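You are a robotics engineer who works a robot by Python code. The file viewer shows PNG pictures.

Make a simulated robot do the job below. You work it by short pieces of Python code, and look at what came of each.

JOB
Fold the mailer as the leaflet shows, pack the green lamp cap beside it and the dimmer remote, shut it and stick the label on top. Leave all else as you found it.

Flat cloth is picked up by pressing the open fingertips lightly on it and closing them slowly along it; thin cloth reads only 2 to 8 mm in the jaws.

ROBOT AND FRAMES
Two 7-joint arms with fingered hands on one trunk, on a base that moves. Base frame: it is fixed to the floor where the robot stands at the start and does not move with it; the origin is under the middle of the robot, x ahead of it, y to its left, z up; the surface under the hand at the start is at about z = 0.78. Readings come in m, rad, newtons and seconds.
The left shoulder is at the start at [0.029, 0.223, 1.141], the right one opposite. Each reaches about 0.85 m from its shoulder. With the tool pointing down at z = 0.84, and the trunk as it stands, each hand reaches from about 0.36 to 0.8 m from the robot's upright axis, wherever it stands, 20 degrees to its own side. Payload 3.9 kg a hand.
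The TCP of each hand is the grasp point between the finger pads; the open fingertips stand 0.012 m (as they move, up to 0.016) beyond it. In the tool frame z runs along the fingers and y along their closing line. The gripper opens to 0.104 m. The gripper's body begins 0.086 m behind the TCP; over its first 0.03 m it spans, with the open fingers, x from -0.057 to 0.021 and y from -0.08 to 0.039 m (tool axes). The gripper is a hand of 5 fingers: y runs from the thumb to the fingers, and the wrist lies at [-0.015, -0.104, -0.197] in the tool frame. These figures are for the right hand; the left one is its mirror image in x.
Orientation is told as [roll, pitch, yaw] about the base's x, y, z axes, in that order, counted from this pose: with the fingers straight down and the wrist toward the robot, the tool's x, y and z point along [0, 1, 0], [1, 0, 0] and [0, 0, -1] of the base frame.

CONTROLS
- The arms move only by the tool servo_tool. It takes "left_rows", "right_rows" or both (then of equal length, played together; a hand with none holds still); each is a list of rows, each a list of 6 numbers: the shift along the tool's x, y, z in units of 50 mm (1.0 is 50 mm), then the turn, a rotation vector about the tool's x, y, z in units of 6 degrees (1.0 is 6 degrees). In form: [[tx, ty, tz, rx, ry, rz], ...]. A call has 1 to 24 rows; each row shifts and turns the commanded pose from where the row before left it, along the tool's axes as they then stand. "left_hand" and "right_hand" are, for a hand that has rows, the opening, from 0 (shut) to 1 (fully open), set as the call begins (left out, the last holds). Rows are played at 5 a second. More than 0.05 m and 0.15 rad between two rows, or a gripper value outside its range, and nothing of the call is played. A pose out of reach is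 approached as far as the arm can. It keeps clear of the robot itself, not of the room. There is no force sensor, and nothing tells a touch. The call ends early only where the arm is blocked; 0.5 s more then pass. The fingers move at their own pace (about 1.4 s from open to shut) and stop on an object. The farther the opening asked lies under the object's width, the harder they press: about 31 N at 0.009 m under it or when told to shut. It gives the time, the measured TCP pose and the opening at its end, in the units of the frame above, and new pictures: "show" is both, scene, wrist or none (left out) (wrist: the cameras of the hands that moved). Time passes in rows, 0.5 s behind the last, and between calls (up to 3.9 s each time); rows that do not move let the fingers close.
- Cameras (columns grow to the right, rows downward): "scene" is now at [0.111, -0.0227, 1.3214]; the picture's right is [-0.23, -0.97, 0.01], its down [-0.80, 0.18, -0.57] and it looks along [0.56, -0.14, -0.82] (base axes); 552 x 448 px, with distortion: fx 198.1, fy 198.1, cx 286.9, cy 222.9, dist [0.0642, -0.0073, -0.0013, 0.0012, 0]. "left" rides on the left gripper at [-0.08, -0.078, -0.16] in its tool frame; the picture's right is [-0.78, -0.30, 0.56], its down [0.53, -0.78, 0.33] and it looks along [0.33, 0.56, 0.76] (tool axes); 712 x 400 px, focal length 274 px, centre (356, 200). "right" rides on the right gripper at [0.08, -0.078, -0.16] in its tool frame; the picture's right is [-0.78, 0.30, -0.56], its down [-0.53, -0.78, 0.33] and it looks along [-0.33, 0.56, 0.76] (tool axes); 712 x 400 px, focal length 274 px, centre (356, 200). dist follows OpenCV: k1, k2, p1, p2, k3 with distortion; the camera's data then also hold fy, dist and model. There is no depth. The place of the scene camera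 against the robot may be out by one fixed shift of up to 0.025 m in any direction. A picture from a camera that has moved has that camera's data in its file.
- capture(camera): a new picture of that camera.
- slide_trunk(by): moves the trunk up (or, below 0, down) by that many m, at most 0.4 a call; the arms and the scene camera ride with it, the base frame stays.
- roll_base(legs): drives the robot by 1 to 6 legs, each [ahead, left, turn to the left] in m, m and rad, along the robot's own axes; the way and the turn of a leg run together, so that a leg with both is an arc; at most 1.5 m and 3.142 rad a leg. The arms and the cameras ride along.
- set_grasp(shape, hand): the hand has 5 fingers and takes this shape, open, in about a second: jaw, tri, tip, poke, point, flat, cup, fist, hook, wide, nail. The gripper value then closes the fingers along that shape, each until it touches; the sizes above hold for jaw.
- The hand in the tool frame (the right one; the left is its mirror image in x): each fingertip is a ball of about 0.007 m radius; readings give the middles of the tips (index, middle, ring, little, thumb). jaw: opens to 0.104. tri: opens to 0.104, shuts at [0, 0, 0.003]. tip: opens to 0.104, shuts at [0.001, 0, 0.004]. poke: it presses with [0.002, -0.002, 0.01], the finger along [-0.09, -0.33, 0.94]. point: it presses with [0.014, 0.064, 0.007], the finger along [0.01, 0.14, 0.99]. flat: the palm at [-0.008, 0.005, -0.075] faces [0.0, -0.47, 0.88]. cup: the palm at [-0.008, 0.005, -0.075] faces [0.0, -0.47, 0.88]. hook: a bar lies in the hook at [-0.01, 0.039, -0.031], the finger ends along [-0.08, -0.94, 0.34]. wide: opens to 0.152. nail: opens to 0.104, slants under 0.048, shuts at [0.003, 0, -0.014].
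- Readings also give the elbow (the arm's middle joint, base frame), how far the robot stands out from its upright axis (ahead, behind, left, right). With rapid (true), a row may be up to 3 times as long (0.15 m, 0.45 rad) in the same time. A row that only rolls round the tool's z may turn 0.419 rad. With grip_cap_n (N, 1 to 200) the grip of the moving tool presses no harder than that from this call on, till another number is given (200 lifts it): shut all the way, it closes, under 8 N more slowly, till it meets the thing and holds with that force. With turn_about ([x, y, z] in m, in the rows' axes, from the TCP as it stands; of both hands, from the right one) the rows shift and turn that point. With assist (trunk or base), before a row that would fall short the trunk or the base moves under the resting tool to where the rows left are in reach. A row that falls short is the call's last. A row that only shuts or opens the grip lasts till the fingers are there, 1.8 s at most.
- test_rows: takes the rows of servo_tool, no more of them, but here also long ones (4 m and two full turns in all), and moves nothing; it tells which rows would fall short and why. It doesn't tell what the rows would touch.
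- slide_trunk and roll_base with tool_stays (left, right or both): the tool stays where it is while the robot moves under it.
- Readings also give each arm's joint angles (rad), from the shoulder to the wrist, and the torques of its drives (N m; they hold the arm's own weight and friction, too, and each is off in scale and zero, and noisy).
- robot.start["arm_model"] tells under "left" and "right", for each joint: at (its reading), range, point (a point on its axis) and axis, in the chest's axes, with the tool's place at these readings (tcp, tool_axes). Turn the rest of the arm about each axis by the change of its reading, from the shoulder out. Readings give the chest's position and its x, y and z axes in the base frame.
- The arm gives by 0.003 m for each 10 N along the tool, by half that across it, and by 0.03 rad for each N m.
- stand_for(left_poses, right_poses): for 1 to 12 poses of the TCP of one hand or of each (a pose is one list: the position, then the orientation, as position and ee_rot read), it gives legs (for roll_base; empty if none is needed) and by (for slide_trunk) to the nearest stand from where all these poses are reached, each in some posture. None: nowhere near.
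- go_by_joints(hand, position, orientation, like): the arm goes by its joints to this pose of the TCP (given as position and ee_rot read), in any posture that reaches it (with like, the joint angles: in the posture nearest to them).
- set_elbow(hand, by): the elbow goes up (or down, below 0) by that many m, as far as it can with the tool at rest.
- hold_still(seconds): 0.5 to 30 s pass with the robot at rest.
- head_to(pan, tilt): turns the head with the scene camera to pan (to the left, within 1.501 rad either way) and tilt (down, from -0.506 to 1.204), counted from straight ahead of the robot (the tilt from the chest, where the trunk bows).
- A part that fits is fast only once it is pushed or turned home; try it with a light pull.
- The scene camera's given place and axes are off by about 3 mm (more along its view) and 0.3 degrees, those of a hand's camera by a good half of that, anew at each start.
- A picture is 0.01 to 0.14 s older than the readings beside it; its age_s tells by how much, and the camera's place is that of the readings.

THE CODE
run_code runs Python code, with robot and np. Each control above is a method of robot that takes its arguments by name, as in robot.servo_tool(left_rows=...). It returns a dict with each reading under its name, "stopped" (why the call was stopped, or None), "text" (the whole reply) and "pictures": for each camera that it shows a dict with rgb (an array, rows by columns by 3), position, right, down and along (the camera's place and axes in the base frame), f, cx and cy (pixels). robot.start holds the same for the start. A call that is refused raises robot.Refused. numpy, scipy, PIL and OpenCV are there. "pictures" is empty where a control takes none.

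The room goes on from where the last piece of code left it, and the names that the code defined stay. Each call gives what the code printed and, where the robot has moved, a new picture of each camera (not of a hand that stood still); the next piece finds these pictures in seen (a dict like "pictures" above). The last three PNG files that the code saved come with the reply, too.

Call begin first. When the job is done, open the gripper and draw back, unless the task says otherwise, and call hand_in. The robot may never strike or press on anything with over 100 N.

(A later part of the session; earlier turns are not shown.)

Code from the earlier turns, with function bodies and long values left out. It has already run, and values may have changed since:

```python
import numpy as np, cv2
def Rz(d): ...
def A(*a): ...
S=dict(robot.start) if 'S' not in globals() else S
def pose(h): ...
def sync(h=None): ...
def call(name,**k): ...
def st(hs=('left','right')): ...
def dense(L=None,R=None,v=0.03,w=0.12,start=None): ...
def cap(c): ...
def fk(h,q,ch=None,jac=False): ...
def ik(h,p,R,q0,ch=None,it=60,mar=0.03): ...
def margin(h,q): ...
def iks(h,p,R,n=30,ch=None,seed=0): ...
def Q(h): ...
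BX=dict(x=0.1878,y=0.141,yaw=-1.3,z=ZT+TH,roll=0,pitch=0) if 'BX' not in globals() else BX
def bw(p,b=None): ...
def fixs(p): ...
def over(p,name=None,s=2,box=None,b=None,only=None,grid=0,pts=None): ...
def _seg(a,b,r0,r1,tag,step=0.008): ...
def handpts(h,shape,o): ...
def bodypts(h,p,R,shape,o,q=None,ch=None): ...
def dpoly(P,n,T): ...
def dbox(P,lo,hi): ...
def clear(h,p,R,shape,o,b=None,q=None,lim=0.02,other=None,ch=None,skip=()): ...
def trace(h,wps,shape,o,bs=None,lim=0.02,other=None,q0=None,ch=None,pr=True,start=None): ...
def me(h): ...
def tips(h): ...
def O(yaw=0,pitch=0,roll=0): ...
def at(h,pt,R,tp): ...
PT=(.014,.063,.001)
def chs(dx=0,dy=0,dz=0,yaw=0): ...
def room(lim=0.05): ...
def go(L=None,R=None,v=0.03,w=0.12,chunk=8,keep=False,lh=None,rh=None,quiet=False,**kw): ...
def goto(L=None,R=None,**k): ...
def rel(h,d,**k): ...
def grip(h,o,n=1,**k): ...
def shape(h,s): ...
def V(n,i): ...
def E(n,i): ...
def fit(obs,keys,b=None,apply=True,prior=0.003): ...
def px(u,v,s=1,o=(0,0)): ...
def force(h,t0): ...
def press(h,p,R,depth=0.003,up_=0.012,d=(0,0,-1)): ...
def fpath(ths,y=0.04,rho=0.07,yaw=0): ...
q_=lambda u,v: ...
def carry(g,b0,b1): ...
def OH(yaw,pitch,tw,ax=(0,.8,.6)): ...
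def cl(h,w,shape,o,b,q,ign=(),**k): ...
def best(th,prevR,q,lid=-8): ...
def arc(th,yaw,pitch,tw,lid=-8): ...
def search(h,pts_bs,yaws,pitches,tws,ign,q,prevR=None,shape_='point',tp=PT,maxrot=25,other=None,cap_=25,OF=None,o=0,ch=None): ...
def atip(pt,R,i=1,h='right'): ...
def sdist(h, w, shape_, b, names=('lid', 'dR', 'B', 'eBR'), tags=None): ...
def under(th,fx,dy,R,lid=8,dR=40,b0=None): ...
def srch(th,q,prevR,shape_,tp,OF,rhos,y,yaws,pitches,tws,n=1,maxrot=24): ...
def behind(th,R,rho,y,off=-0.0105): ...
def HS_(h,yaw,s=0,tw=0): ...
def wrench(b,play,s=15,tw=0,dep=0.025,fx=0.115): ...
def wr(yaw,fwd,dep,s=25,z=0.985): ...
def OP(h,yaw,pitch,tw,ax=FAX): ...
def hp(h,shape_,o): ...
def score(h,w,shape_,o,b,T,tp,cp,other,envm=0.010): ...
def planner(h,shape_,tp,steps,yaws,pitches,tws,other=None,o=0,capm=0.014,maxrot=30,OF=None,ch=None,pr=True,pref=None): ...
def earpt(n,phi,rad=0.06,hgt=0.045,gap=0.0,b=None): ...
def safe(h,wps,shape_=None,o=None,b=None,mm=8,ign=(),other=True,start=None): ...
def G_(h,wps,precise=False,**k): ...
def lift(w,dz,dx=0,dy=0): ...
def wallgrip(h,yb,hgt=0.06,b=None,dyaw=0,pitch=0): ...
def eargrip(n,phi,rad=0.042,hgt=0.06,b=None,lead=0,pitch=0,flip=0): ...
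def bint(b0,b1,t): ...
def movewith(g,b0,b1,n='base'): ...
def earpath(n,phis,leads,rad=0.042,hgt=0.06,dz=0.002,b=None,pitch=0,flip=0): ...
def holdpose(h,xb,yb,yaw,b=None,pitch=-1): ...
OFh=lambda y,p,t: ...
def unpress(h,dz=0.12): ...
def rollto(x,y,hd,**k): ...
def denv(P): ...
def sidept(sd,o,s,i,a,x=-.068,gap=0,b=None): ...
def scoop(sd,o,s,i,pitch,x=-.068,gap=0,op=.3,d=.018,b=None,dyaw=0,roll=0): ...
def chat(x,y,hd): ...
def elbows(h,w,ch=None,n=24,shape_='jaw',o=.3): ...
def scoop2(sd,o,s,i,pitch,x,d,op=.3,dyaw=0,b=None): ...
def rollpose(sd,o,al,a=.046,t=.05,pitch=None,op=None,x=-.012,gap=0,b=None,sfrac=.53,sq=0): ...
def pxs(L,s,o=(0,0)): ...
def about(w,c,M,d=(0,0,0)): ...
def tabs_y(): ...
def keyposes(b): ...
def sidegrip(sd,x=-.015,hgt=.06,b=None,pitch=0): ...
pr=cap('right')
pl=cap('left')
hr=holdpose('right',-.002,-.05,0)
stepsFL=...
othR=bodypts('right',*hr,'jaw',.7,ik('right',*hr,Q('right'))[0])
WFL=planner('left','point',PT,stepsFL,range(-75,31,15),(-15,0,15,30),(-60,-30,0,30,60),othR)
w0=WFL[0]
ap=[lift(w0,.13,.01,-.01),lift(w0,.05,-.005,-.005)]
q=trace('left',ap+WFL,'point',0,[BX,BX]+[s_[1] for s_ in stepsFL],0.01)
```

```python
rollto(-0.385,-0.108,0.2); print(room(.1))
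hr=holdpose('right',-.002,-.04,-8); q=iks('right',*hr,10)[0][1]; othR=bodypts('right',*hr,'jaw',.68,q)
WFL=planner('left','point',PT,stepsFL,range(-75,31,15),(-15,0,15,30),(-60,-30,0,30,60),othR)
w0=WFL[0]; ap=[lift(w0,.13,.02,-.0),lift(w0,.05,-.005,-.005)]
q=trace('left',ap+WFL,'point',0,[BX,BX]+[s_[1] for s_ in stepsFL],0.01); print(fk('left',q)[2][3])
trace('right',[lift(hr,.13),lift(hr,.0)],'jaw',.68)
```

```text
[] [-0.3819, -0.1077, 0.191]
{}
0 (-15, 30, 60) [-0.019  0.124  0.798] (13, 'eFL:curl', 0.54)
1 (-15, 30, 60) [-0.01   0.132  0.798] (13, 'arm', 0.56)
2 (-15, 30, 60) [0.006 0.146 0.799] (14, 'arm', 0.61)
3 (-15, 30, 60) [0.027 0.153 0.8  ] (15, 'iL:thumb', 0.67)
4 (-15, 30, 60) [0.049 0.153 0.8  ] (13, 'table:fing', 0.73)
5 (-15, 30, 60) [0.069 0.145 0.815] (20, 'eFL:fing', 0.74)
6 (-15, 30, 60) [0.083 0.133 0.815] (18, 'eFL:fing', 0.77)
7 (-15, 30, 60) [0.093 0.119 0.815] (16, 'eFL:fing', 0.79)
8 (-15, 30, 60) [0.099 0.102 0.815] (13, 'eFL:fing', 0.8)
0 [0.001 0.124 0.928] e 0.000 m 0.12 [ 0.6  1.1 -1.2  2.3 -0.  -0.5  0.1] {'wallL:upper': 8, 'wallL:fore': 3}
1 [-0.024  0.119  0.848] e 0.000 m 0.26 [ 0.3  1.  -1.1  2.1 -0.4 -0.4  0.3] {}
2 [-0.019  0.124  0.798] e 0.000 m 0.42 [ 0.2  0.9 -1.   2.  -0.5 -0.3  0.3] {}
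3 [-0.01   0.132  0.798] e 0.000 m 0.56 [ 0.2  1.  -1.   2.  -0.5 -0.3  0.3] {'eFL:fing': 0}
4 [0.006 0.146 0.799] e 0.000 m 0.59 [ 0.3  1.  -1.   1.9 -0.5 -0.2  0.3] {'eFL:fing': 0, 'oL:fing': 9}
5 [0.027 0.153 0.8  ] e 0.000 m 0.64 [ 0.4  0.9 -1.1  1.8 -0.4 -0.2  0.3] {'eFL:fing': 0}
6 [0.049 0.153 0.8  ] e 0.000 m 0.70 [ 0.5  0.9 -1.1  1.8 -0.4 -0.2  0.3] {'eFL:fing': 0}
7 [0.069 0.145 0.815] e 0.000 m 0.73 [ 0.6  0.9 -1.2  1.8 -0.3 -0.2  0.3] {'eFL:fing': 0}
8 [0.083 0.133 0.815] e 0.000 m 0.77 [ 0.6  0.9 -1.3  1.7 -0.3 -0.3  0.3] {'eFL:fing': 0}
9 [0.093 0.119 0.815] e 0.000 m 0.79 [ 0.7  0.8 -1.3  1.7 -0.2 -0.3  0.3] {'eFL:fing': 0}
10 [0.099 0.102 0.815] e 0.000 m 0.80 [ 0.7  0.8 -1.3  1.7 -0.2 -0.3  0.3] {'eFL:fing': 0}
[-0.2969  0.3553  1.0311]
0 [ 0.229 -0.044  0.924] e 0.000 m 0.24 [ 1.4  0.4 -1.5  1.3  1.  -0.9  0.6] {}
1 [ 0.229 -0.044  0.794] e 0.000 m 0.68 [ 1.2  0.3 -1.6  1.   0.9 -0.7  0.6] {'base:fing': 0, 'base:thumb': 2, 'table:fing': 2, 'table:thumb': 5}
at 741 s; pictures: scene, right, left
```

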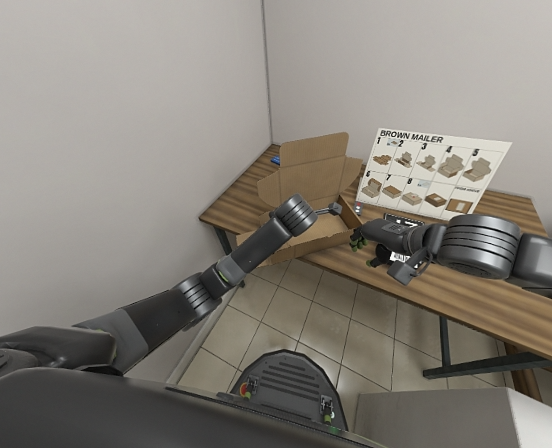

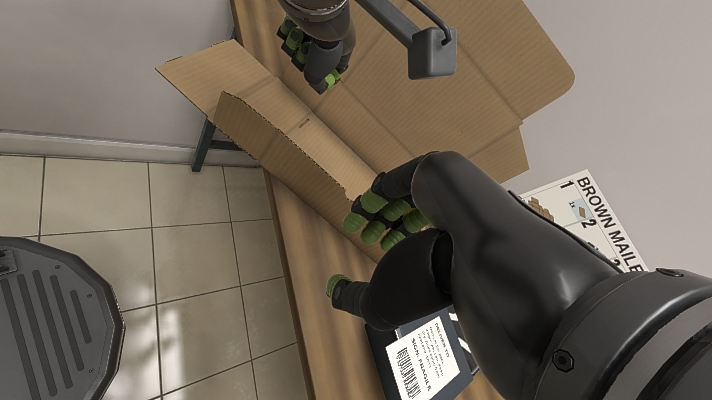

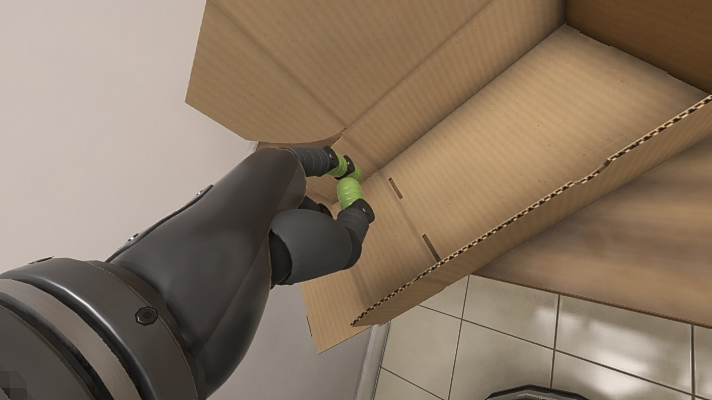

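```python
def armwall():
    P,r,t=me('left'); a=(t=='fore')|(t=='upper'); return float((denv(P[a])['wallL']-r[a]).min())
def goL(wps,v=0.02,w=0.1,chunk=3,lim=0.045,keep=False,precise=False,**k):
    if not keep: sync('left')
    D=dense(L=wps,v=v,w=w)['left']
    for i in range(0,len(D),chunk):
        if armwall()<lim and S['left_elbow'][2]>0.95:
            call('set_elbow',hand='left',by=-0.04); print('elbow lowered',np.round(S['left_elbow'],2),round(armwall()*1000))
        if armwall()<0.015: raise RuntimeError('wall too near')
        go(L=D[i:i+chunk],v=v*1.01,w=w*1.01,keep=True,quiet=True,**(k if i==0 else {}))
    if precise: go(L=[D[-1]],quiet=True)
    print('left at',pose('left')[0],'err',((pose('left')[0]-D[-1][0])*1000).round(1),'elb',np.round(S['left_elbow'],2),'wall',round(armwall()*1000),room())
Rl=OP('left',-10,15,10)
WFL=[at('left',s_[0],Rl if k<6 else OP('left',-10-5*(k-5),15,10),PT) for k,s_ in enumerate(stepsFL)]
w0=WFL[0]; ap=[lift(w0,.115,.03,-.0),lift(w0,.085,-.002,-.002),lift(w0,.03,-.002,-.002)]
q=trace('left',ap+WFL,'point',0,[BX,BX,BX]+[s_[1] for s_ in stepsFL],0.03,othR) 
```

```text
0 [-0.026  0.095  0.899] e 0.000 m 0.14 [ 0.3  0.8 -0.8  2.3  0.2 -1.1  0.6] {}
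1 [-0.058  0.093  0.869] e 0.000 m 0.16 [ 0.1  0.8 -0.8  2.4  0.1 -1.   0.6] {'eFL:fing': 18}
2 [-0.058  0.093  0.814] e 0.000 m 0.21 [ 0.1  0.8 -0.8  2.2 -0.  -0.9  0.6] {'eFL:fing': 12, 'eFL:curl': 27}
3 [-0.056  0.095  0.784] e 0.000 m 0.35 [ 0.   0.8 -0.8  2.1 -0.1 -0.8  0.6] {'eFL:fing': 12, 'eFL:curl': 27, 'oL:fing': 18}
4 [-0.047  0.103  0.785] e 0.000 m 0.42 [ 0.1  0.8 -0.8  2.1 -0.  -0.8  0.6] {'eFL:fing': 0, 'eFL:curl': 21, 'eFL:thumb': 24, 'oL:fing': 10, 'sL:fing': 26}
5 [-0.031  0.117  0.786] e 0.000 m 0.44 [ 0.1  0.8 -0.8  2.1  0.  -0.7  0.6] {'eFL:fing': 0, 'eFL:curl': 27, 'oL:fing': 9, 'oL:thumb': 28, 'sL:fing': 24, 'sL:thumb': 29, 'iL:thumb': 28}
6 [-0.01   0.124  0.786] e 0.000 m 0.49 [ 0.2  0.8 -0.8  2.   0.1 -0.7  0.6] {'eFL:fing': 0, 'oL:fing': 10, 'oL:thumb': 22, 'sL:thumb': 21, 'iL:thumb': 21, 'table:fing': 24}
7 [0.012 0.124 0.787] e 0.000 m 0.55 [ 0.2  0.8 -0.8  1.9  0.1 -0.7  0.6] {'eFL:fing': 0, 'oL:fing': 11, 'oL:thumb': 22, 'sL:thumb': 22, 'iL:thumb': 25, 'table:fing': 13}
8 [0.032 0.116 0.801] e 0.000 m 0.58 [ 0.3  0.7 -0.8  1.9  0.2 -0.8  0.5] {'eFL:fing': 0, 'oL:fing': 25, 'table:fing': 28}
9 [0.049 0.109 0.801] e 0.000 m 0.66 [ 0.4  0.7 -0.9  1.9  0.3 -0.7  0.4] {'base:fing': 25, 'eFL:fing': 0, 'eFL:thumb': 26, 'oL:fing': 25, 'table:fing': 28}
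10 [0.063 0.099 0.801] e 0.000 m 0.72 [ 0.5  0.7 -1.   1.8  0.4 -0.6  0.3] {'base:fing': 25, 'eFL:fing': 0, 'eFL:thumb': 21, 'oL:fing': 30, 'table:fing': 28}
11 [0.072 0.086 0.801] e 0.000 m 0.78 [ 0.6  0.7 -1.1  1.7  0.5 -0.6  0.2] {'base:fing': 25, 'F:thumb': 30, 'eFL:fing': 0, 'eFL:palm': 27, 'eFL:thumb': 15, 'table:fing': 28}
at 741 s; pictures: none, as the robot has not moved
```

```python
safe('left',ap,mm=8); goL(ap)
safe('right',[lift(hr,.125),lift(hr,.02)],'jaw',.68,mm=6); go(R=[lift(hr,.125)],rh=.68); press('right',*hr,depth=0.008); othR=me('right')
goL([w0],precise=True)
pr=cap('right'); over(pr,'a.png',2); pl=cap('left'); over(pl,'b.png',2)
```

```text
left at [-0.0584  0.0925  0.8145] err [ 0.1 -0.4  0.3] elb [-0.43  0.34  0.98] wall 81 {}
right at [ 0.2289 -0.0409  0.9169] err [-0.5  3.1 -2.6] [ 0.   0.3 -0. ] w 0.07 elb [-0.01 -0.36  1.15] 
right at [ 0.2307 -0.0488  0.8075] err [ 1.3 -4.8  1. ] [-0.4 -0.2  0.1] w 0.07 elb [-0.02 -0.34  1.1 ] 
right at [ 0.23   -0.0427  0.7947] err [0.6 1.3 8.2] [ 0.6 -0.7 -0.5] w 0.0689 elb [-0.03 -0.34  1.09] 
right pressing at [ 0.23   -0.0427  0.7947] tips z [0.791  0.7909 0.7948 0.8071 0.7917] F [-0.9 -2.2 11.2]
left at [-0.0552  0.0931  0.7837] err [ 1.3 -1.8 -0.5] elb [-0.43  0.33  0.98] wall 89 {}
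at 757 s; pictures: scene, right, left, a.png, b.png
```

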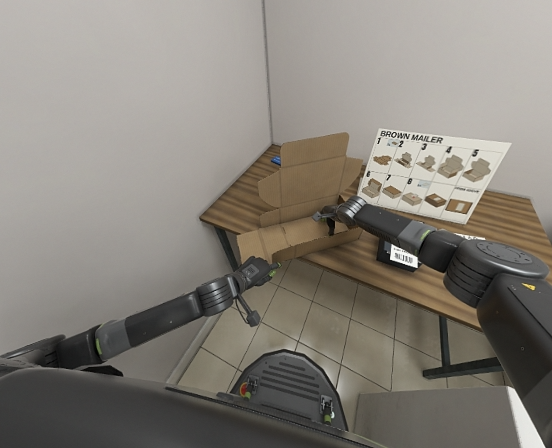

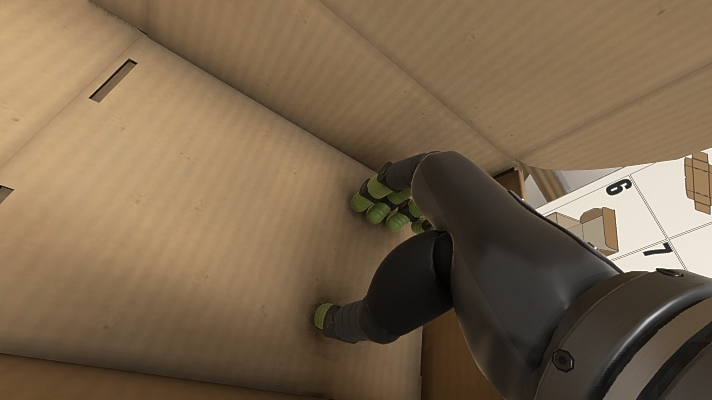

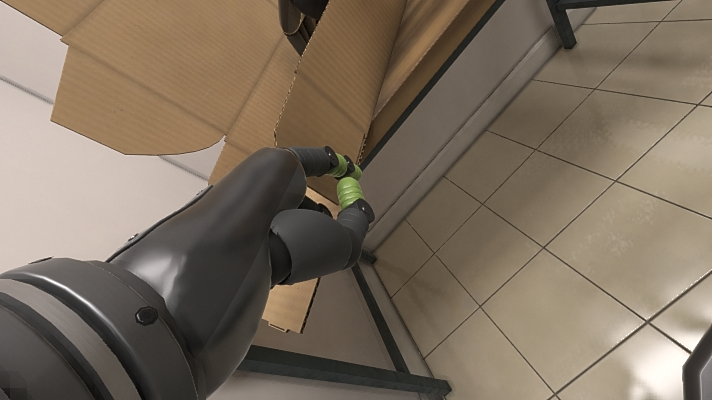

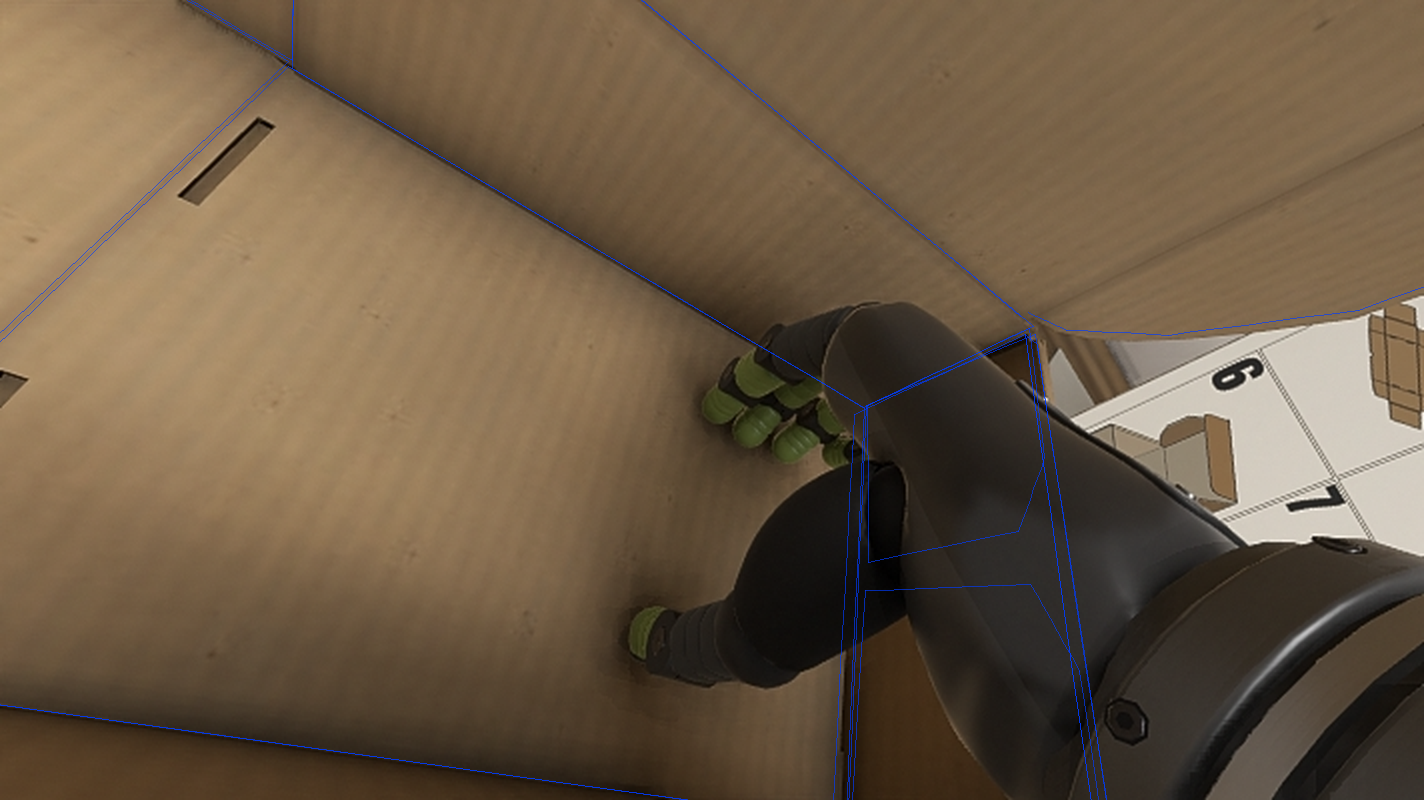

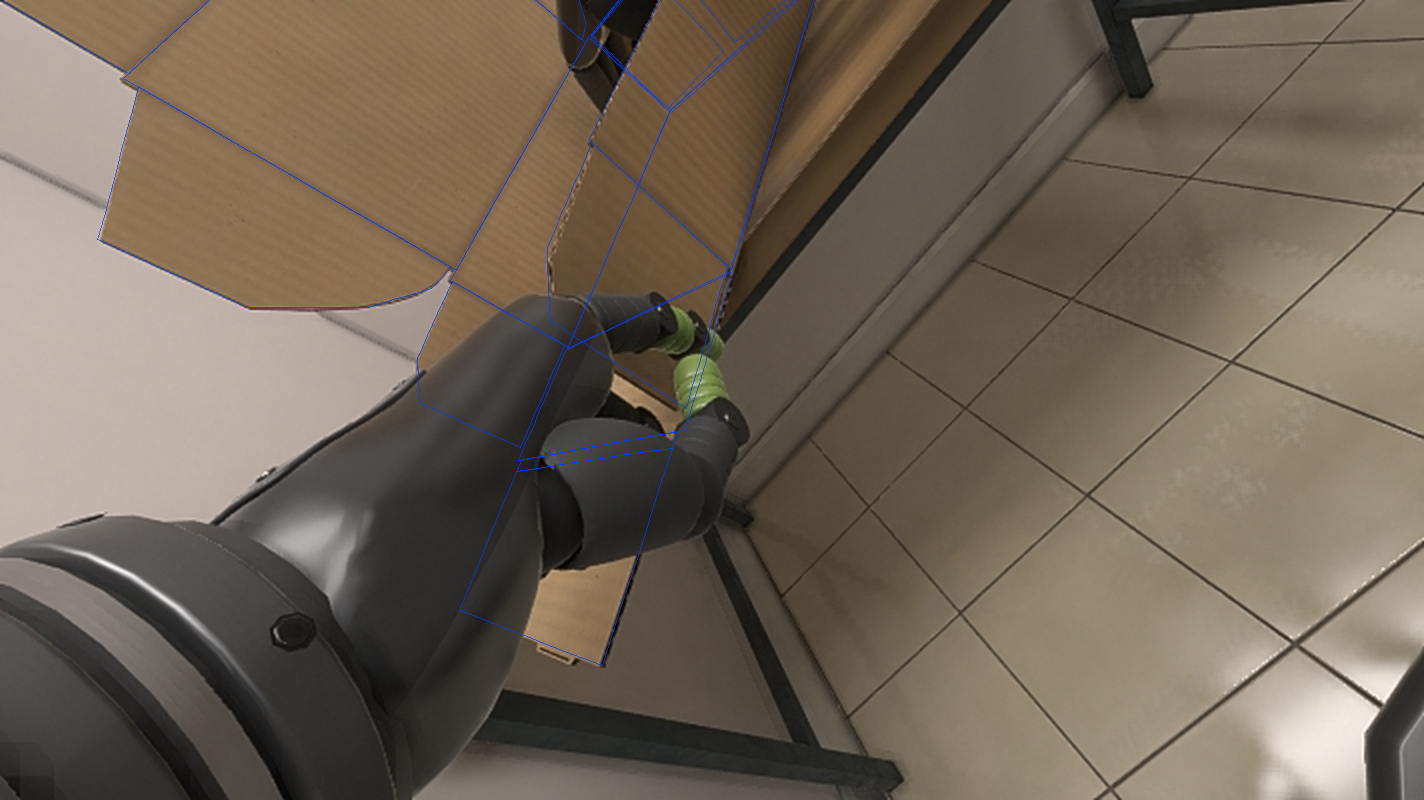

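```python
goL(WFL[1:5],v=0.007,chunk=8,keep=True)
pl=cap('left'); over(pl,'a.png',1.5,b=dict(BX,eFL=60))
goL(WFL[5:],v=0.007,chunk=8,keep=True)
pl=cap('left'); over(pl,'b.png',1.5,b=dict(BX,eFL=129))
goL([WFL[7],WFL[6],WFL[5],lift(WFL[4],.03,0,.005)],v=0.012,chunk=8)
pl=cap('left'); over(pl,'c.png',2,b=dict(BX,eFL=87))
```

```text
left at [0.0111 0.1191 0.7859] err [-0.6 -4.7 -1.1] [0.2 0.1 0.3] w 0.0001 elb [-0.38  0.33  0.98] 
left at [0.0111 0.1191 0.7859] err [-0.6 -4.7 -1.1] elb [-0.38  0.33  0.98] wall 83 {}
left at [0.0704 0.0847 0.7991] err [-1.6 -1.3 -2. ] elb [-0.3   0.34  1.  ] wall 80 {}
left at [0.0119 0.127  0.818 ] err [ 0.2 -1.8  1. ] elb [-0.38  0.35  1.  ] wall 67 {}
at 770 s; pictures: scene, left, a.png, b.png, c.png
```

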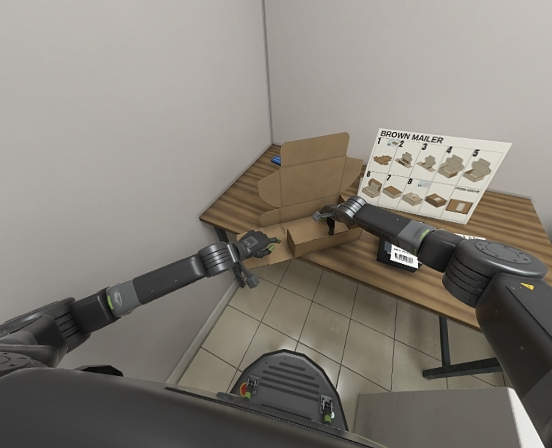

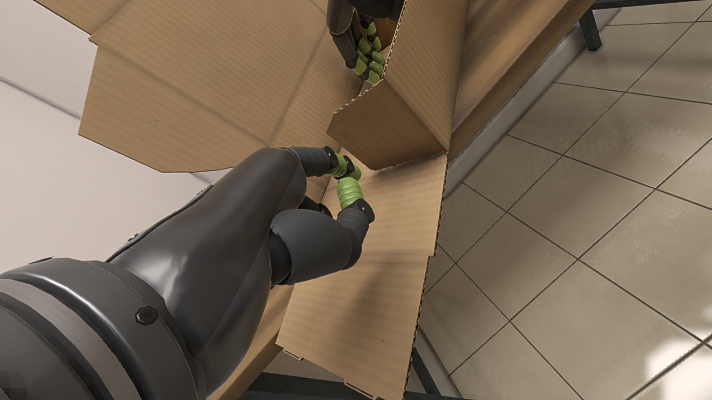

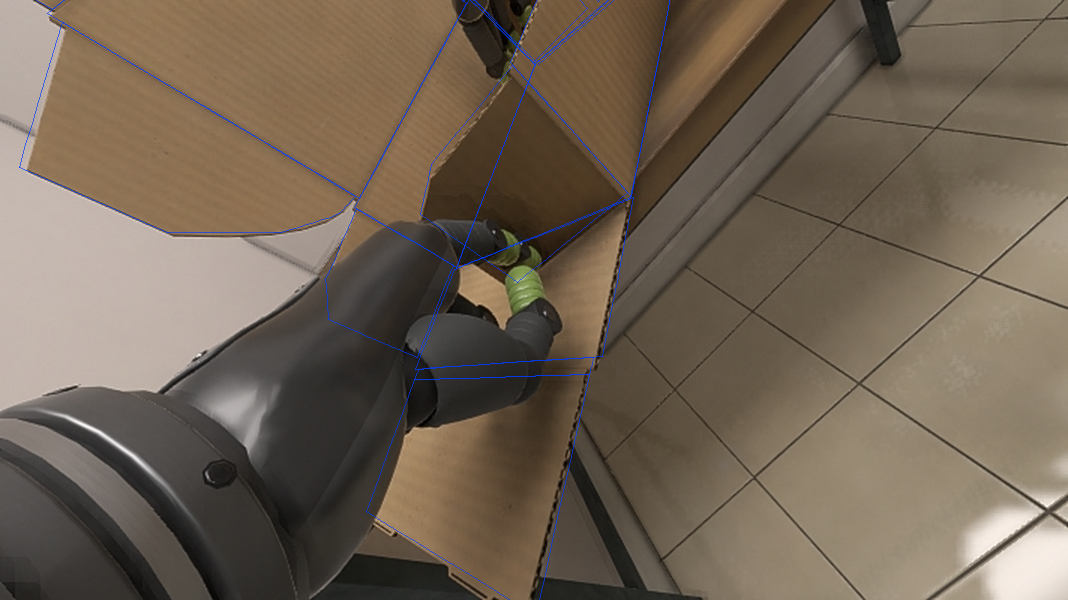

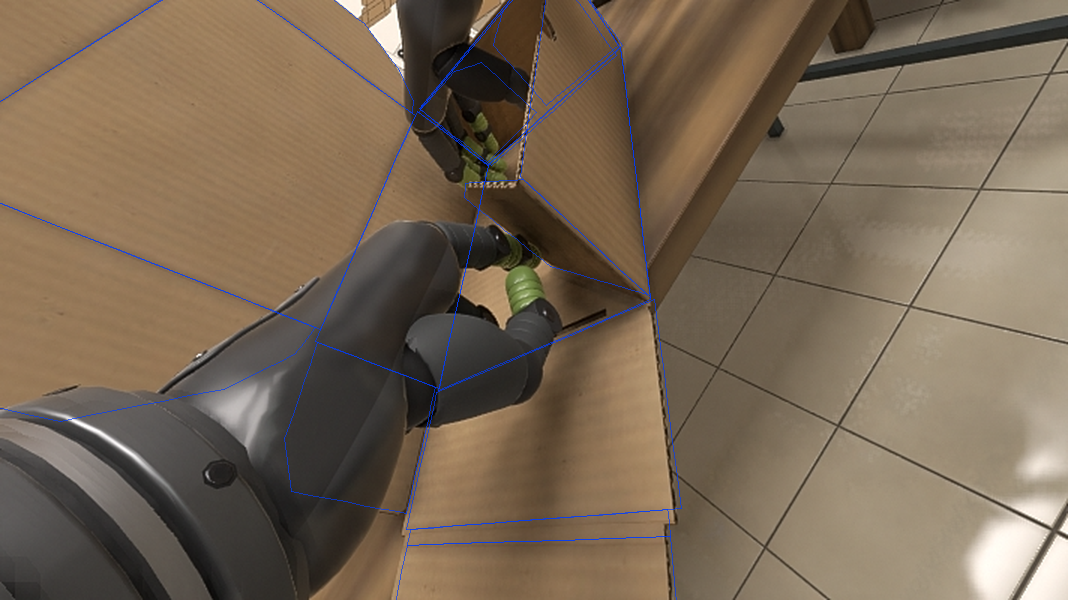

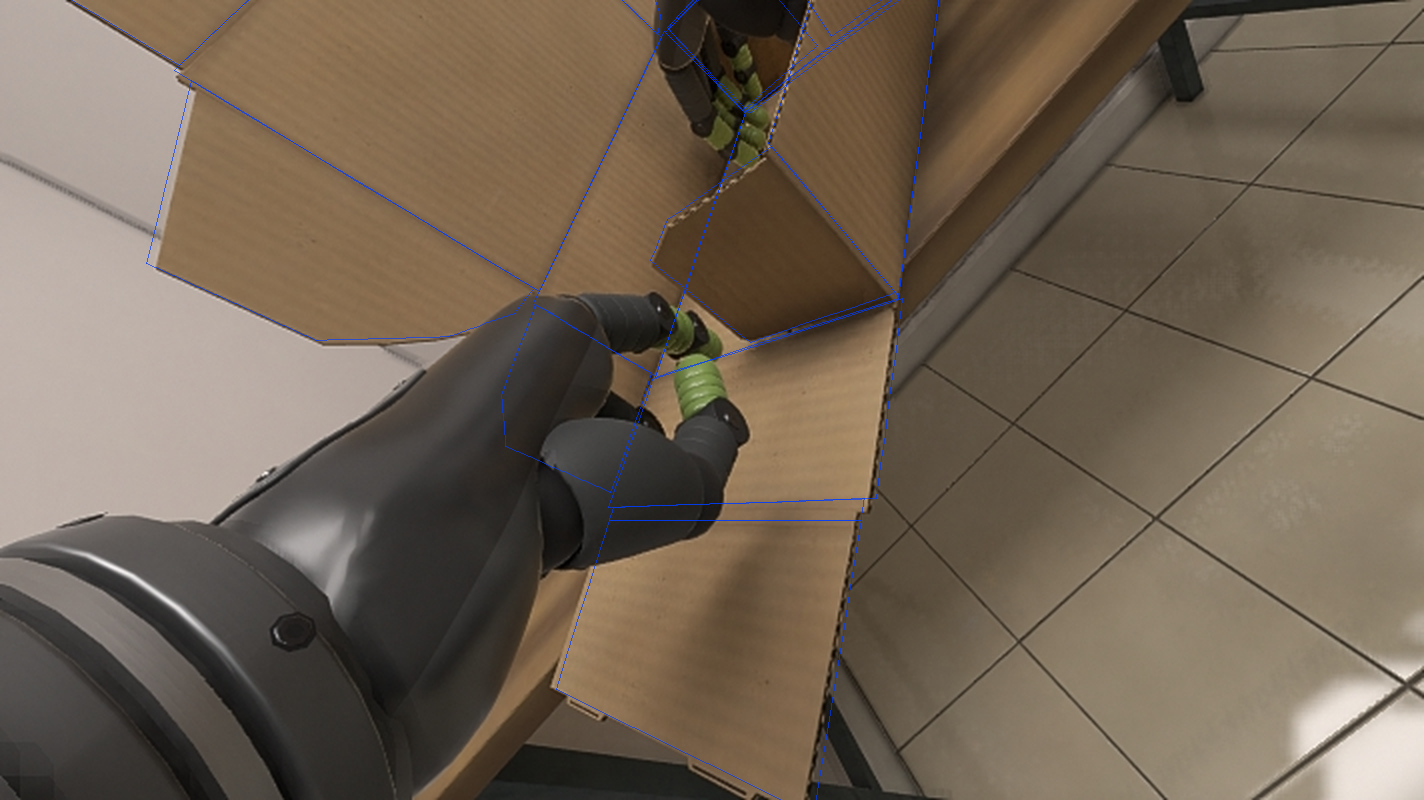

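```python
BX.update(eFL=87,F=88.5)
stepsBL=[earpt('eBL',p_,0.062,0.016,g_) for p_,g_ in ((0,.010),(0,0),(15,0),(30,0),(45,0),(60,0),(75,0),(90,0),(105,0),(117,0),(129,0))]
WBL=planner('left','point',PT,stepsBL,range(-105,-14,15),(-15,0,15,30),(-60,-30,0,30,60),othR)
ex=Rz(BX['yaw'])@A(1,0,0); ey=Rz(BX['yaw'])@A(0,1,0)
w0=WBL[0]; ap=[(w0[0]+ey*.04-ex*.10+A(0,0,.035),w0[1]),(w0[0]+ey*.04+A(0,0,.02),w0[1]),(w0[0]+ey*.02+ex*.003+A(0,0,.005),w0[1])]
q=trace('left',ap,'point',0,None,0.05,othR); q=trace('left',WBL,'point',0,[s_[1] for s_ in stepsBL],0.016,othR,q0=q,start=ap[-1]) 
```

```text
0 (-45, 15, 0) [0.126 0.255 0.783] (10, 'table:fing', 0.73)
1 (-60, 15, 0) [0.134 0.256 0.783] (10, 'eBL:fing', 0.46)
2 (-60, 15, 0) [0.121 0.245 0.784] (12, 'table:fing', 0.66)
3 (-45, 15, 0) [0.097 0.225 0.785] (13, 'table:fing', 0.77)
4 (-45, 15, 0) [0.091 0.21  0.786] (13, 'table:fing', 0.8)
5 (-45, 15, 0) [0.089 0.194 0.786] (14, 'table:fing', 0.84)
6 (-45, 15, 0) [0.092 0.177 0.787] (14, 'table:fing', 0.88)
7 (-45, 15, 0) [0.099 0.163 0.787] (15, 'table:fing', 0.92)
8 (-45, 15, 0) [0.11  0.15  0.787] (15, 'table:fing', 0.95)
9 (-45, 15, 0) [0.12  0.142 0.787] (14, 'table:fing', 0.96)
10 (-30, 15, 0) [0.119 0.126 0.786] (13, 'eFL:thumb', 1.07)
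0 [0.024 0.22  0.818] e 0.000 m 0.55 [ 0.8  1.1 -1.3  1.6  2.  -0.5 -1.1] {'eFL:fing': 40, 'oL:fing': 42, 'table:fing': 45, 'wallL:upper': 7, 'wallL:fore': 2, 'sL:fing': 43, 'iL:fing': 43}
1 [0.1   0.286 0.803] e 0.000 m 0.69 [ 0.9  0.8 -1.1  1.   2.2 -0.8 -1.4] {'oL:fing': 33, 'sL:fing': 31, 'iL:fing': 31, 'table:fing': 30, 'wallL:upper': 14, 'wallL:fore': 9, 'eBL:fing': 13, 'iL:thumb': 42, 'table:thumb': 42, 'wallL:wrist': 25, 'eBL:thumb': 48, 'table:curl': 50}
2 [0.115 0.273 0.788] e 0.000 m 0.69 [ 0.9  0.8 -1.1  1.   2.2 -0.8 -1.4] {'eBL:fing': 13, 'eBL:thumb': 30, 'oL:fing': 22, 'sL:fing': 26, 'iL:fing': 29, 'iL:thumb': 31, 'table:fing': 15, 'table:curl': 35, 'table:thumb': 27, 'wallL:wrist': 32, 'wallL:fore': 42, 'eBL:palm': 48, 'oL:thumb': 44, 'sL:thumb': 41}
0 [0.126 0.255 0.783] e 0.000 m 0.70 [ 0.9  0.7 -1.1  0.9  2.2 -0.7 -1.4] {'eBL:fing': 9, 'eBL:thumb': 11, 'table:fing': 10}
1 [0.134 0.256 0.783] e 0.000 m 0.46 [ 1.   0.5 -1.1  0.5  2.2 -1.1 -1.7] {'eBL:fing': 0, 'eBL:thumb': 11, 'oL:fing': 10, 'table:fing': 11}
2 [0.121 0.245 0.784] e 0.000 m 0.66 [ 0.9  0.6 -1.1  0.7  2.2 -1.1 -1.6] {'eBL:fing': 0, 'eBL:thumb': 16, 'oL:fing': 9, 'table:fing': 12}
3 [0.097 0.225 0.785] e 0.000 m 0.71 [ 0.8  0.8 -1.2  1.2  2.1 -0.6 -1.2] {'eBL:fing': 0, 'oL:fing': 10, 'table:fing': 13}
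4 [0.091 0.21  0.786] e 0.000 m 0.81 [ 0.8  0.8 -1.2  1.3  2.  -0.6 -1.2] {'eBL:fing': 0, 'oL:fing': 11, 'table:fing': 13}
5 [0.089 0.194 0.786] e 0.000 m 0.86 [ 0.8  0.8 -1.3  1.3  2.  -0.5 -1.1] {'eBL:fing': 0, 'oL:fing': 11, 'table:fing': 14}
6 [0.092 0.177 0.787] e 0.000 m 0.90 [ 0.9  0.8 -1.3  1.3  2.  -0.5 -1. ] {'eBL:fing': 0, 'oL:fing': 12, 'table:fing': 14}
7 [0.099 0.163 0.787] e 0.000 m 0.93 [ 0.9  0.8 -1.3  1.3  1.9 -0.5 -1. ] {'base:fing': 14, 'eBL:fing': 0, 'oL:fing': 12, 'table:fing': 15}
8 [0.11  0.15  0.787] e 0.000 m 0.95 [ 0.9  0.7 -1.3  1.3  1.9 -0.5 -1. ] {'base:fing': 12, 'eBL:fing': 0, 'oL:fing': 14, 'table:fing': 15}
9 [0.12  0.142 0.787] e 0.000 m 0.96 [ 0.9  0.7 -1.4  1.3  1.9 -0.5 -1. ] {'base:fing': 12, 'eBL:fing': 0, 'eBL:curl': 15, 'table:fing': 14}
10 [0.119 0.126 0.786] e 0.000 m 0.99 [ 0.9  0.7 -1.5  1.4  0.9 -0.3  0.2] {'base:fing': 12, 'eFL:thumb': 13, 'eBL:fing': 0, 'table:fing': 14}
at 770 s; pictures: none, as the robot has not moved
```

```python
def tipat(xb,yb,zb,R): return at('left',bw((xb,yb,zb)),R,PT)
R1=OP('left',-10,15,10); R2=OP('left',-30,15,0); R3=OP('left',-48,15,0)
ap=[tipat(.02,.215,.05,R1),tipat(.08,.235,.045,R1),tipat(.115,.228,.035,R2),tipat(.112,.205,.022,R3)]
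WBL[0]=at('left',stepsBL[0][0],OP('left',-52,15,0),PT); WBL[1]=at('left',stepsBL[1][0],OP('left',-55,15,0),PT); WBL[2]=at('left',stepsBL[2][0],OP('left',-52,15,0),PT)
q=trace('left',ap,'point',0,None,0.045,othR); q=trace('left',WBL,'point',0,[s_[1] for s_ in stepsBL],0.045,othR,q0=q,start=ap[-1],pr=True) 
```

```text
0 [0.025 0.196 0.819] e 0.000 m 0.52 [ 0.3  0.9 -0.8  1.9  0.4 -0.6  0.5] {'eFL:fing': 39, 'oL:fing': 42, 'table:fing': 45, 'sL:fing': 43, 'wallL:fore': 35, 'iL:fing': 44, 'wallL:upper': 40}
1 [0.058 0.251 0.814] e 0.000 m 0.64 [ 0.5  1.  -0.9  1.7  0.6 -0.5  0.3] {'oL:fing': 41, 'sL:fing': 39, 'iL:fing': 38, 'table:fing': 41, 'wallL:upper': 28, 'wallL:fore': 23, 'eBL:fing': 18}
2 [0.096 0.278 0.803] e 0.000 m 0.91 [ 0.8  0.9 -1.2  1.3  1.9 -0.4 -0.9] {'eBL:fing': 13, 'oL:fing': 35, 'sL:fing': 36, 'iL:fing': 35, 'table:fing': 31, 'wallL:upper': 18, 'wallL:fore': 13, 'eBL:thumb': 42, 'iL:thumb': 42, 'table:thumb': 42}
3 [0.125 0.271 0.79 ] e 0.000 m 0.74 [ 0.9  0.7 -1.1  0.9  2.1 -0.9 -1.4] {'eBL:fing': 15, 'eBL:thumb': 26, 'oL:fing': 25, 'sL:fing': 31, 'iL:fing': 35, 'iL:thumb': 36, 'table:fing': 18, 'table:thumb': 29, 'wallL:upper': 42, 'wallL:fore': 37, 'table:curl': 37, 'wallL:wrist': 34, 'eBL:palm': 44, 'oL:thumb': 43, 'sL:thumb': 42}
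0 [0.133 0.259 0.783] e 0.000 m 0.69 [ 0.9  0.6 -1.1  0.7  2.1 -1.  -1.5] {'eBL:fing': 10, 'eBL:palm': 31, 'eBL:curl': 39, 'eBL:thumb': 14, 'oL:fing': 16, 'oL:thumb': 32, 'sL:fing': 31, 'sL:thumb': 32, 'iL:fing': 36, 'iL:thumb': 29, 'table:fing': 10, 'table:curl': 30, 'table:thumb': 22, 'wallL:wrist': 39}
1 [0.128 0.254 0.783] e 0.000 m 0.68 [ 0.9  0.6 -1.1  0.7  2.1 -1.  -1.6] {'eBL:fing': 0, 'eBL:palm': 27, 'eBL:curl': 31, 'eBL:thumb': 10, 'oL:fing': 10, 'oL:thumb': 30, 'sL:fing': 26, 'sL:thumb': 28, 'iL:fing': 31, 'iL:thumb': 25, 'table:fing': 11, 'table:curl': 30, 'table:thumb': 23, 'wallL:wrist': 40}
2 [0.113 0.242 0.784] e 0.000 m 0.76 [ 0.8  0.7 -1.1  0.9  2.1 -0.9 -1.4] {'eBL:fing': 0, 'eBL:palm': 31, 'eBL:curl': 35, 'eBL:thumb': 13, 'oL:fing': 9, 'oL:curl': 42, 'oL:thumb': 29, 'sL:fing': 23, 'sL:curl': 43, 'sL:thumb': 26, 'iL:fing': 29, 'iL:curl': 37, 'iL:thumb': 21, 'table:fing': 12, 'table:curl': 31, 'table:thumb': 23}
3 [0.097 0.225 0.785] e 0.000 m 0.79 [ 0.8  0.8 -1.1  1.2  2.  -0.6 -1.2] {'eBL:fing': 0, 'eBL:palm': 33, 'eBL:curl': 38, 'eBL:thumb': 16, 'oL:fing': 10, 'oL:curl': 39, 'oL:thumb': 28, 'sL:fing': 26, 'sL:curl': 37, 'sL:thumb': 25, 'iL:fing': 32, 'iL:curl': 30, 'iL:thumb': 22, 'table:fing': 13, 'table:curl': 32, 'table:thumb': 24}
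4 [0.091 0.21  0.786] e 0.000 m 0.87 [ 0.8  0.8 -1.2  1.3  2.  -0.6 -1.1] {'base:fing': 45, 'eBL:fing': 0, 'eBL:palm': 39, 'eBL:curl': 43, 'eBL:thumb': 22, 'oL:fing': 11, 'oL:curl': 38, 'oL:thumb': 26, 'sL:fing': 33, 'sL:curl': 36, 'sL:thumb': 23, 'iL:fing': 38, 'iL:curl': 30, 'iL:thumb': 23, 'table:fing': 13, 'table:curl': 33, 'table:thumb': 25}
5 [0.089 0.194 0.786] e 0.000 m 0.91 [ 0.8  0.8 -1.2  1.3  1.9 -0.5 -1.1] {'base:fing': 35, 'eBL:fing': 0, 'eBL:palm': 44, 'eBL:thumb': 27, 'oL:fing': 11, 'oL:curl': 35, 'oL:thumb': 23, 'sL:fing': 41, 'sL:curl': 33, 'sL:thumb': 23, 'iL:curl': 31, 'iL:thumb': 23, 'table:fing': 14, 'table:curl': 33, 'table:thumb': 26}
6 [0.092 0.177 0.787] e 0.000 m 0.96 [ 0.8  0.8 -1.2  1.3  1.9 -0.5 -1. ] {'base:fing': 23, 'eFL:fing': 33, 'eBL:fing': 0, 'eBL:thumb': 32, 'oL:fing': 12, 'oL:curl': 32, 'oL:thumb': 24, 'sL:curl': 31, 'sL:thumb': 25, 'iL:curl': 31, 'iL:thumb': 28, 'dL:palm': 45, 'table:fing': 14, 'table:curl': 34, 'table:thumb': 26}
7 [0.099 0.163 0.787] e 0.000 m 0.99 [ 0.8  0.8 -1.3  1.3  1.9 -0.5 -1. ] {'base:fing': 14, 'eFL:fing': 24, 'eFL:thumb': 39, 'eBL:fing': 0, 'eBL:curl': 42, 'eBL:thumb': 35, 'oL:fing': 12, 'oL:curl': 31, 'oL:thumb': 24, 'sL:curl': 32, 'sL:thumb': 32, 'iL:curl': 33, 'iL:thumb': 36, 'dL:palm': 35, 'dL:curl': 39, 'table:fing': 15, 'table:curl': 34, 'table:thumb': 26}
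8 [0.11  0.15  0.787] e 0.000 m 1.02 [ 0.9  0.7 -1.3  1.3  1.8 -0.5 -0.9] {'base:fing': 12, 'base:thumb': 40, 'B:palm': 41, 'B:curl': 30, 'eFL:fing': 24, 'eFL:palm': 43, 'eFL:thumb': 26, 'eBL:fing': 0, 'eBL:palm': 39, 'eBL:curl': 29, 'eBL:thumb': 36, 'oL:fing': 14, 'oL:curl': 31, 'oL:thumb': 24, 'sL:curl': 36, 'sL:thumb': 39, 'iL:curl': 41, 'iL:thumb': 42, 'dL:palm': 26, 'dL:curl': 29, 'table:fing': 15, 'table:curl': 34, 'table:thumb': 26}
9 [0.12  0.142 0.787] e 0.000 m 1.02 [ 0.9  0.7 -1.3  1.3  1.8 -0.5 -0.9] {'base:fing': 12, 'base:curl': 44, 'base:thumb': 34, 'B:palm': 28, 'B:curl': 17, 'lid:palm': 37, 'lid:curl': 38, 'eFL:fing': 27, 'eFL:palm': 35, 'eFL:thumb': 21, 'eBL:fing': 0, 'eBL:palm': 26, 'eBL:curl': 15, 'eBL:thumb': 35, 'oL:fing': 21, 'oL:curl': 31, 'oL:thumb': 24, 'sL:curl': 43, 'sL:thumb': 43, 'dL:palm': 17, 'dL:curl': 21, 'table:fing': 14, 'table:curl': 34, 'table:thumb': 26}
10 [0.119 0.126 0.786] e 0.000 m 1.07 [ 0.9  0.7 -1.4  1.4  1.  -0.3  0.2] {'base:fing': 12, 'base:curl': 41, 'base:thumb': 27, 'B:palm': 32, 'B:curl': 21, 'lid:palm': 41, 'lid:curl': 41, 'eFL:fing': 21, 'eFL:palm': 20, 'eFL:curl': 41, 'eFL:thumb': 13, 'eBL:fing': 0, 'eBL:palm': 30, 'eBL:curl': 19, 'eBL:thumb': 35, 'oL:fing': 30, 'oL:curl': 31, 'oL:thumb': 23, 'sL:curl': 43, 'dL:palm': 23, 'dL:curl': 27, 'table:fing': 14, 'table:curl': 34, 'table:thumb': 26}
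at 770 s; pictures: none, as the robot has not moved
```

```python
goL(ap,v=0.015,w=0.07,chunk=2,lim=0.055); goL(WBL[:1],v=0.01,chunk=2,precise=True); st('left')
pl=cap('left'); over(pl,'a.png',2,pts=tips('left')[:1])
```

```text
elbow lowered [-0.4   0.33  0.97] 88
elbow lowered [-0.4   0.32  0.97] 95
elbow lowered [-0.25  0.25  0.97] 51
left at [0.1257 0.2733 0.7893] err [ 1.1  2.7 -0.4] elb [-0.23  0.26  0.98] wall 46 {'left:wallL': 31}
left at [0.1327 0.2609 0.7817] err [-0.2  1.7 -1. ] elb [-0.22  0.25  1.  ] wall 52 {'left:wallL': 37}
left p [0.1327 0.2609 0.7817] rpy [  0.1 -15.1 -52.3] w 0.0001 point q [ 0.72  0.3   0.05  0.73  1.11 -1.35 -1.52] elb [-0.217  0.251  0.996]
t 785.1 base [-0.3819, -0.1077, 0.191] chest [-0.408, -0.1103, 1.2209]
at 785 s; pictures: scene, left, a.png
```

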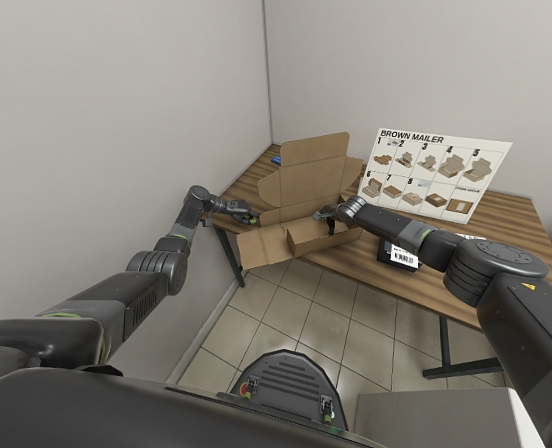

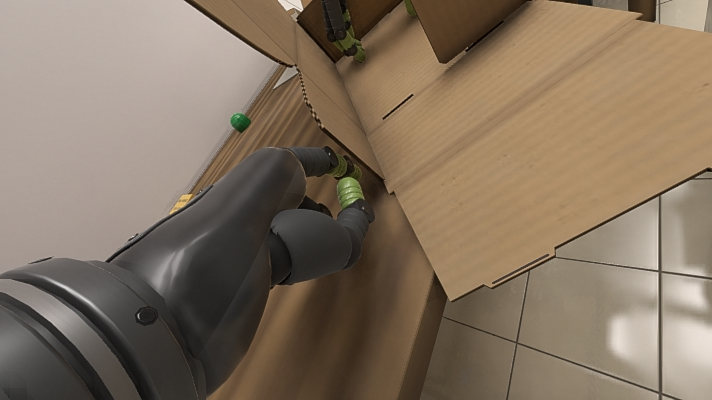

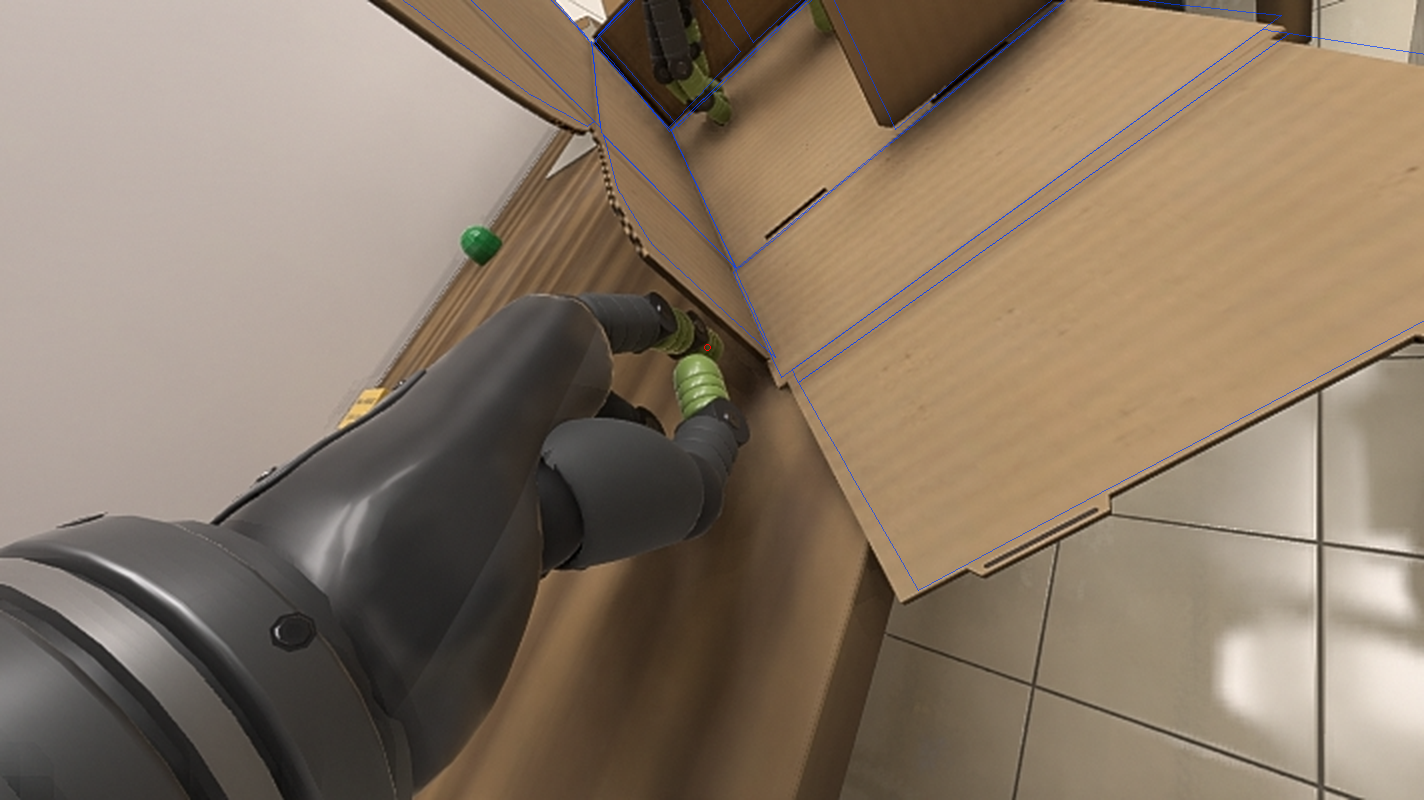

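```python
goL(WBL[1:6],v=0.007,chunk=5,lim=0.035)
pl=cap('left'); over(pl,'a.png',1.5,b=dict(BX,eBL=60))
goL(WBL[6:],v=0.007,chunk=6,lim=0.035,keep=True)
pl=cap('left'); over(pl,'b.png',1.5,b=dict(BX,eBL=129))
goL([WBL[9],WBL[8],WBL[7],(WBL[7][0]+ey*.03+A(0,0,.03),WBL[7][1])],v=0.012,chunk=5,lim=0.04)
pl=cap('left'); over(pl,'c.png',2,b=dict(BX,eBL=87))
```

```text
left at [0.0903 0.1934 0.7861] err [ 0.9 -0.1 -0. ] elb [-0.29  0.21  0.93] wall 131 {}
left at [0.1195 0.1262 0.7851] err [ 0.2  0.1 -1.3] elb [-0.3   0.21  0.93] wall 214 {}
left at [0.0786 0.1845 0.8184] err [-0.8 -0.7  1.6] elb [-0.31  0.26  0.95] wall 140 {}
at 799 s; pictures: scene, left, a.png, b.png, c.png
```

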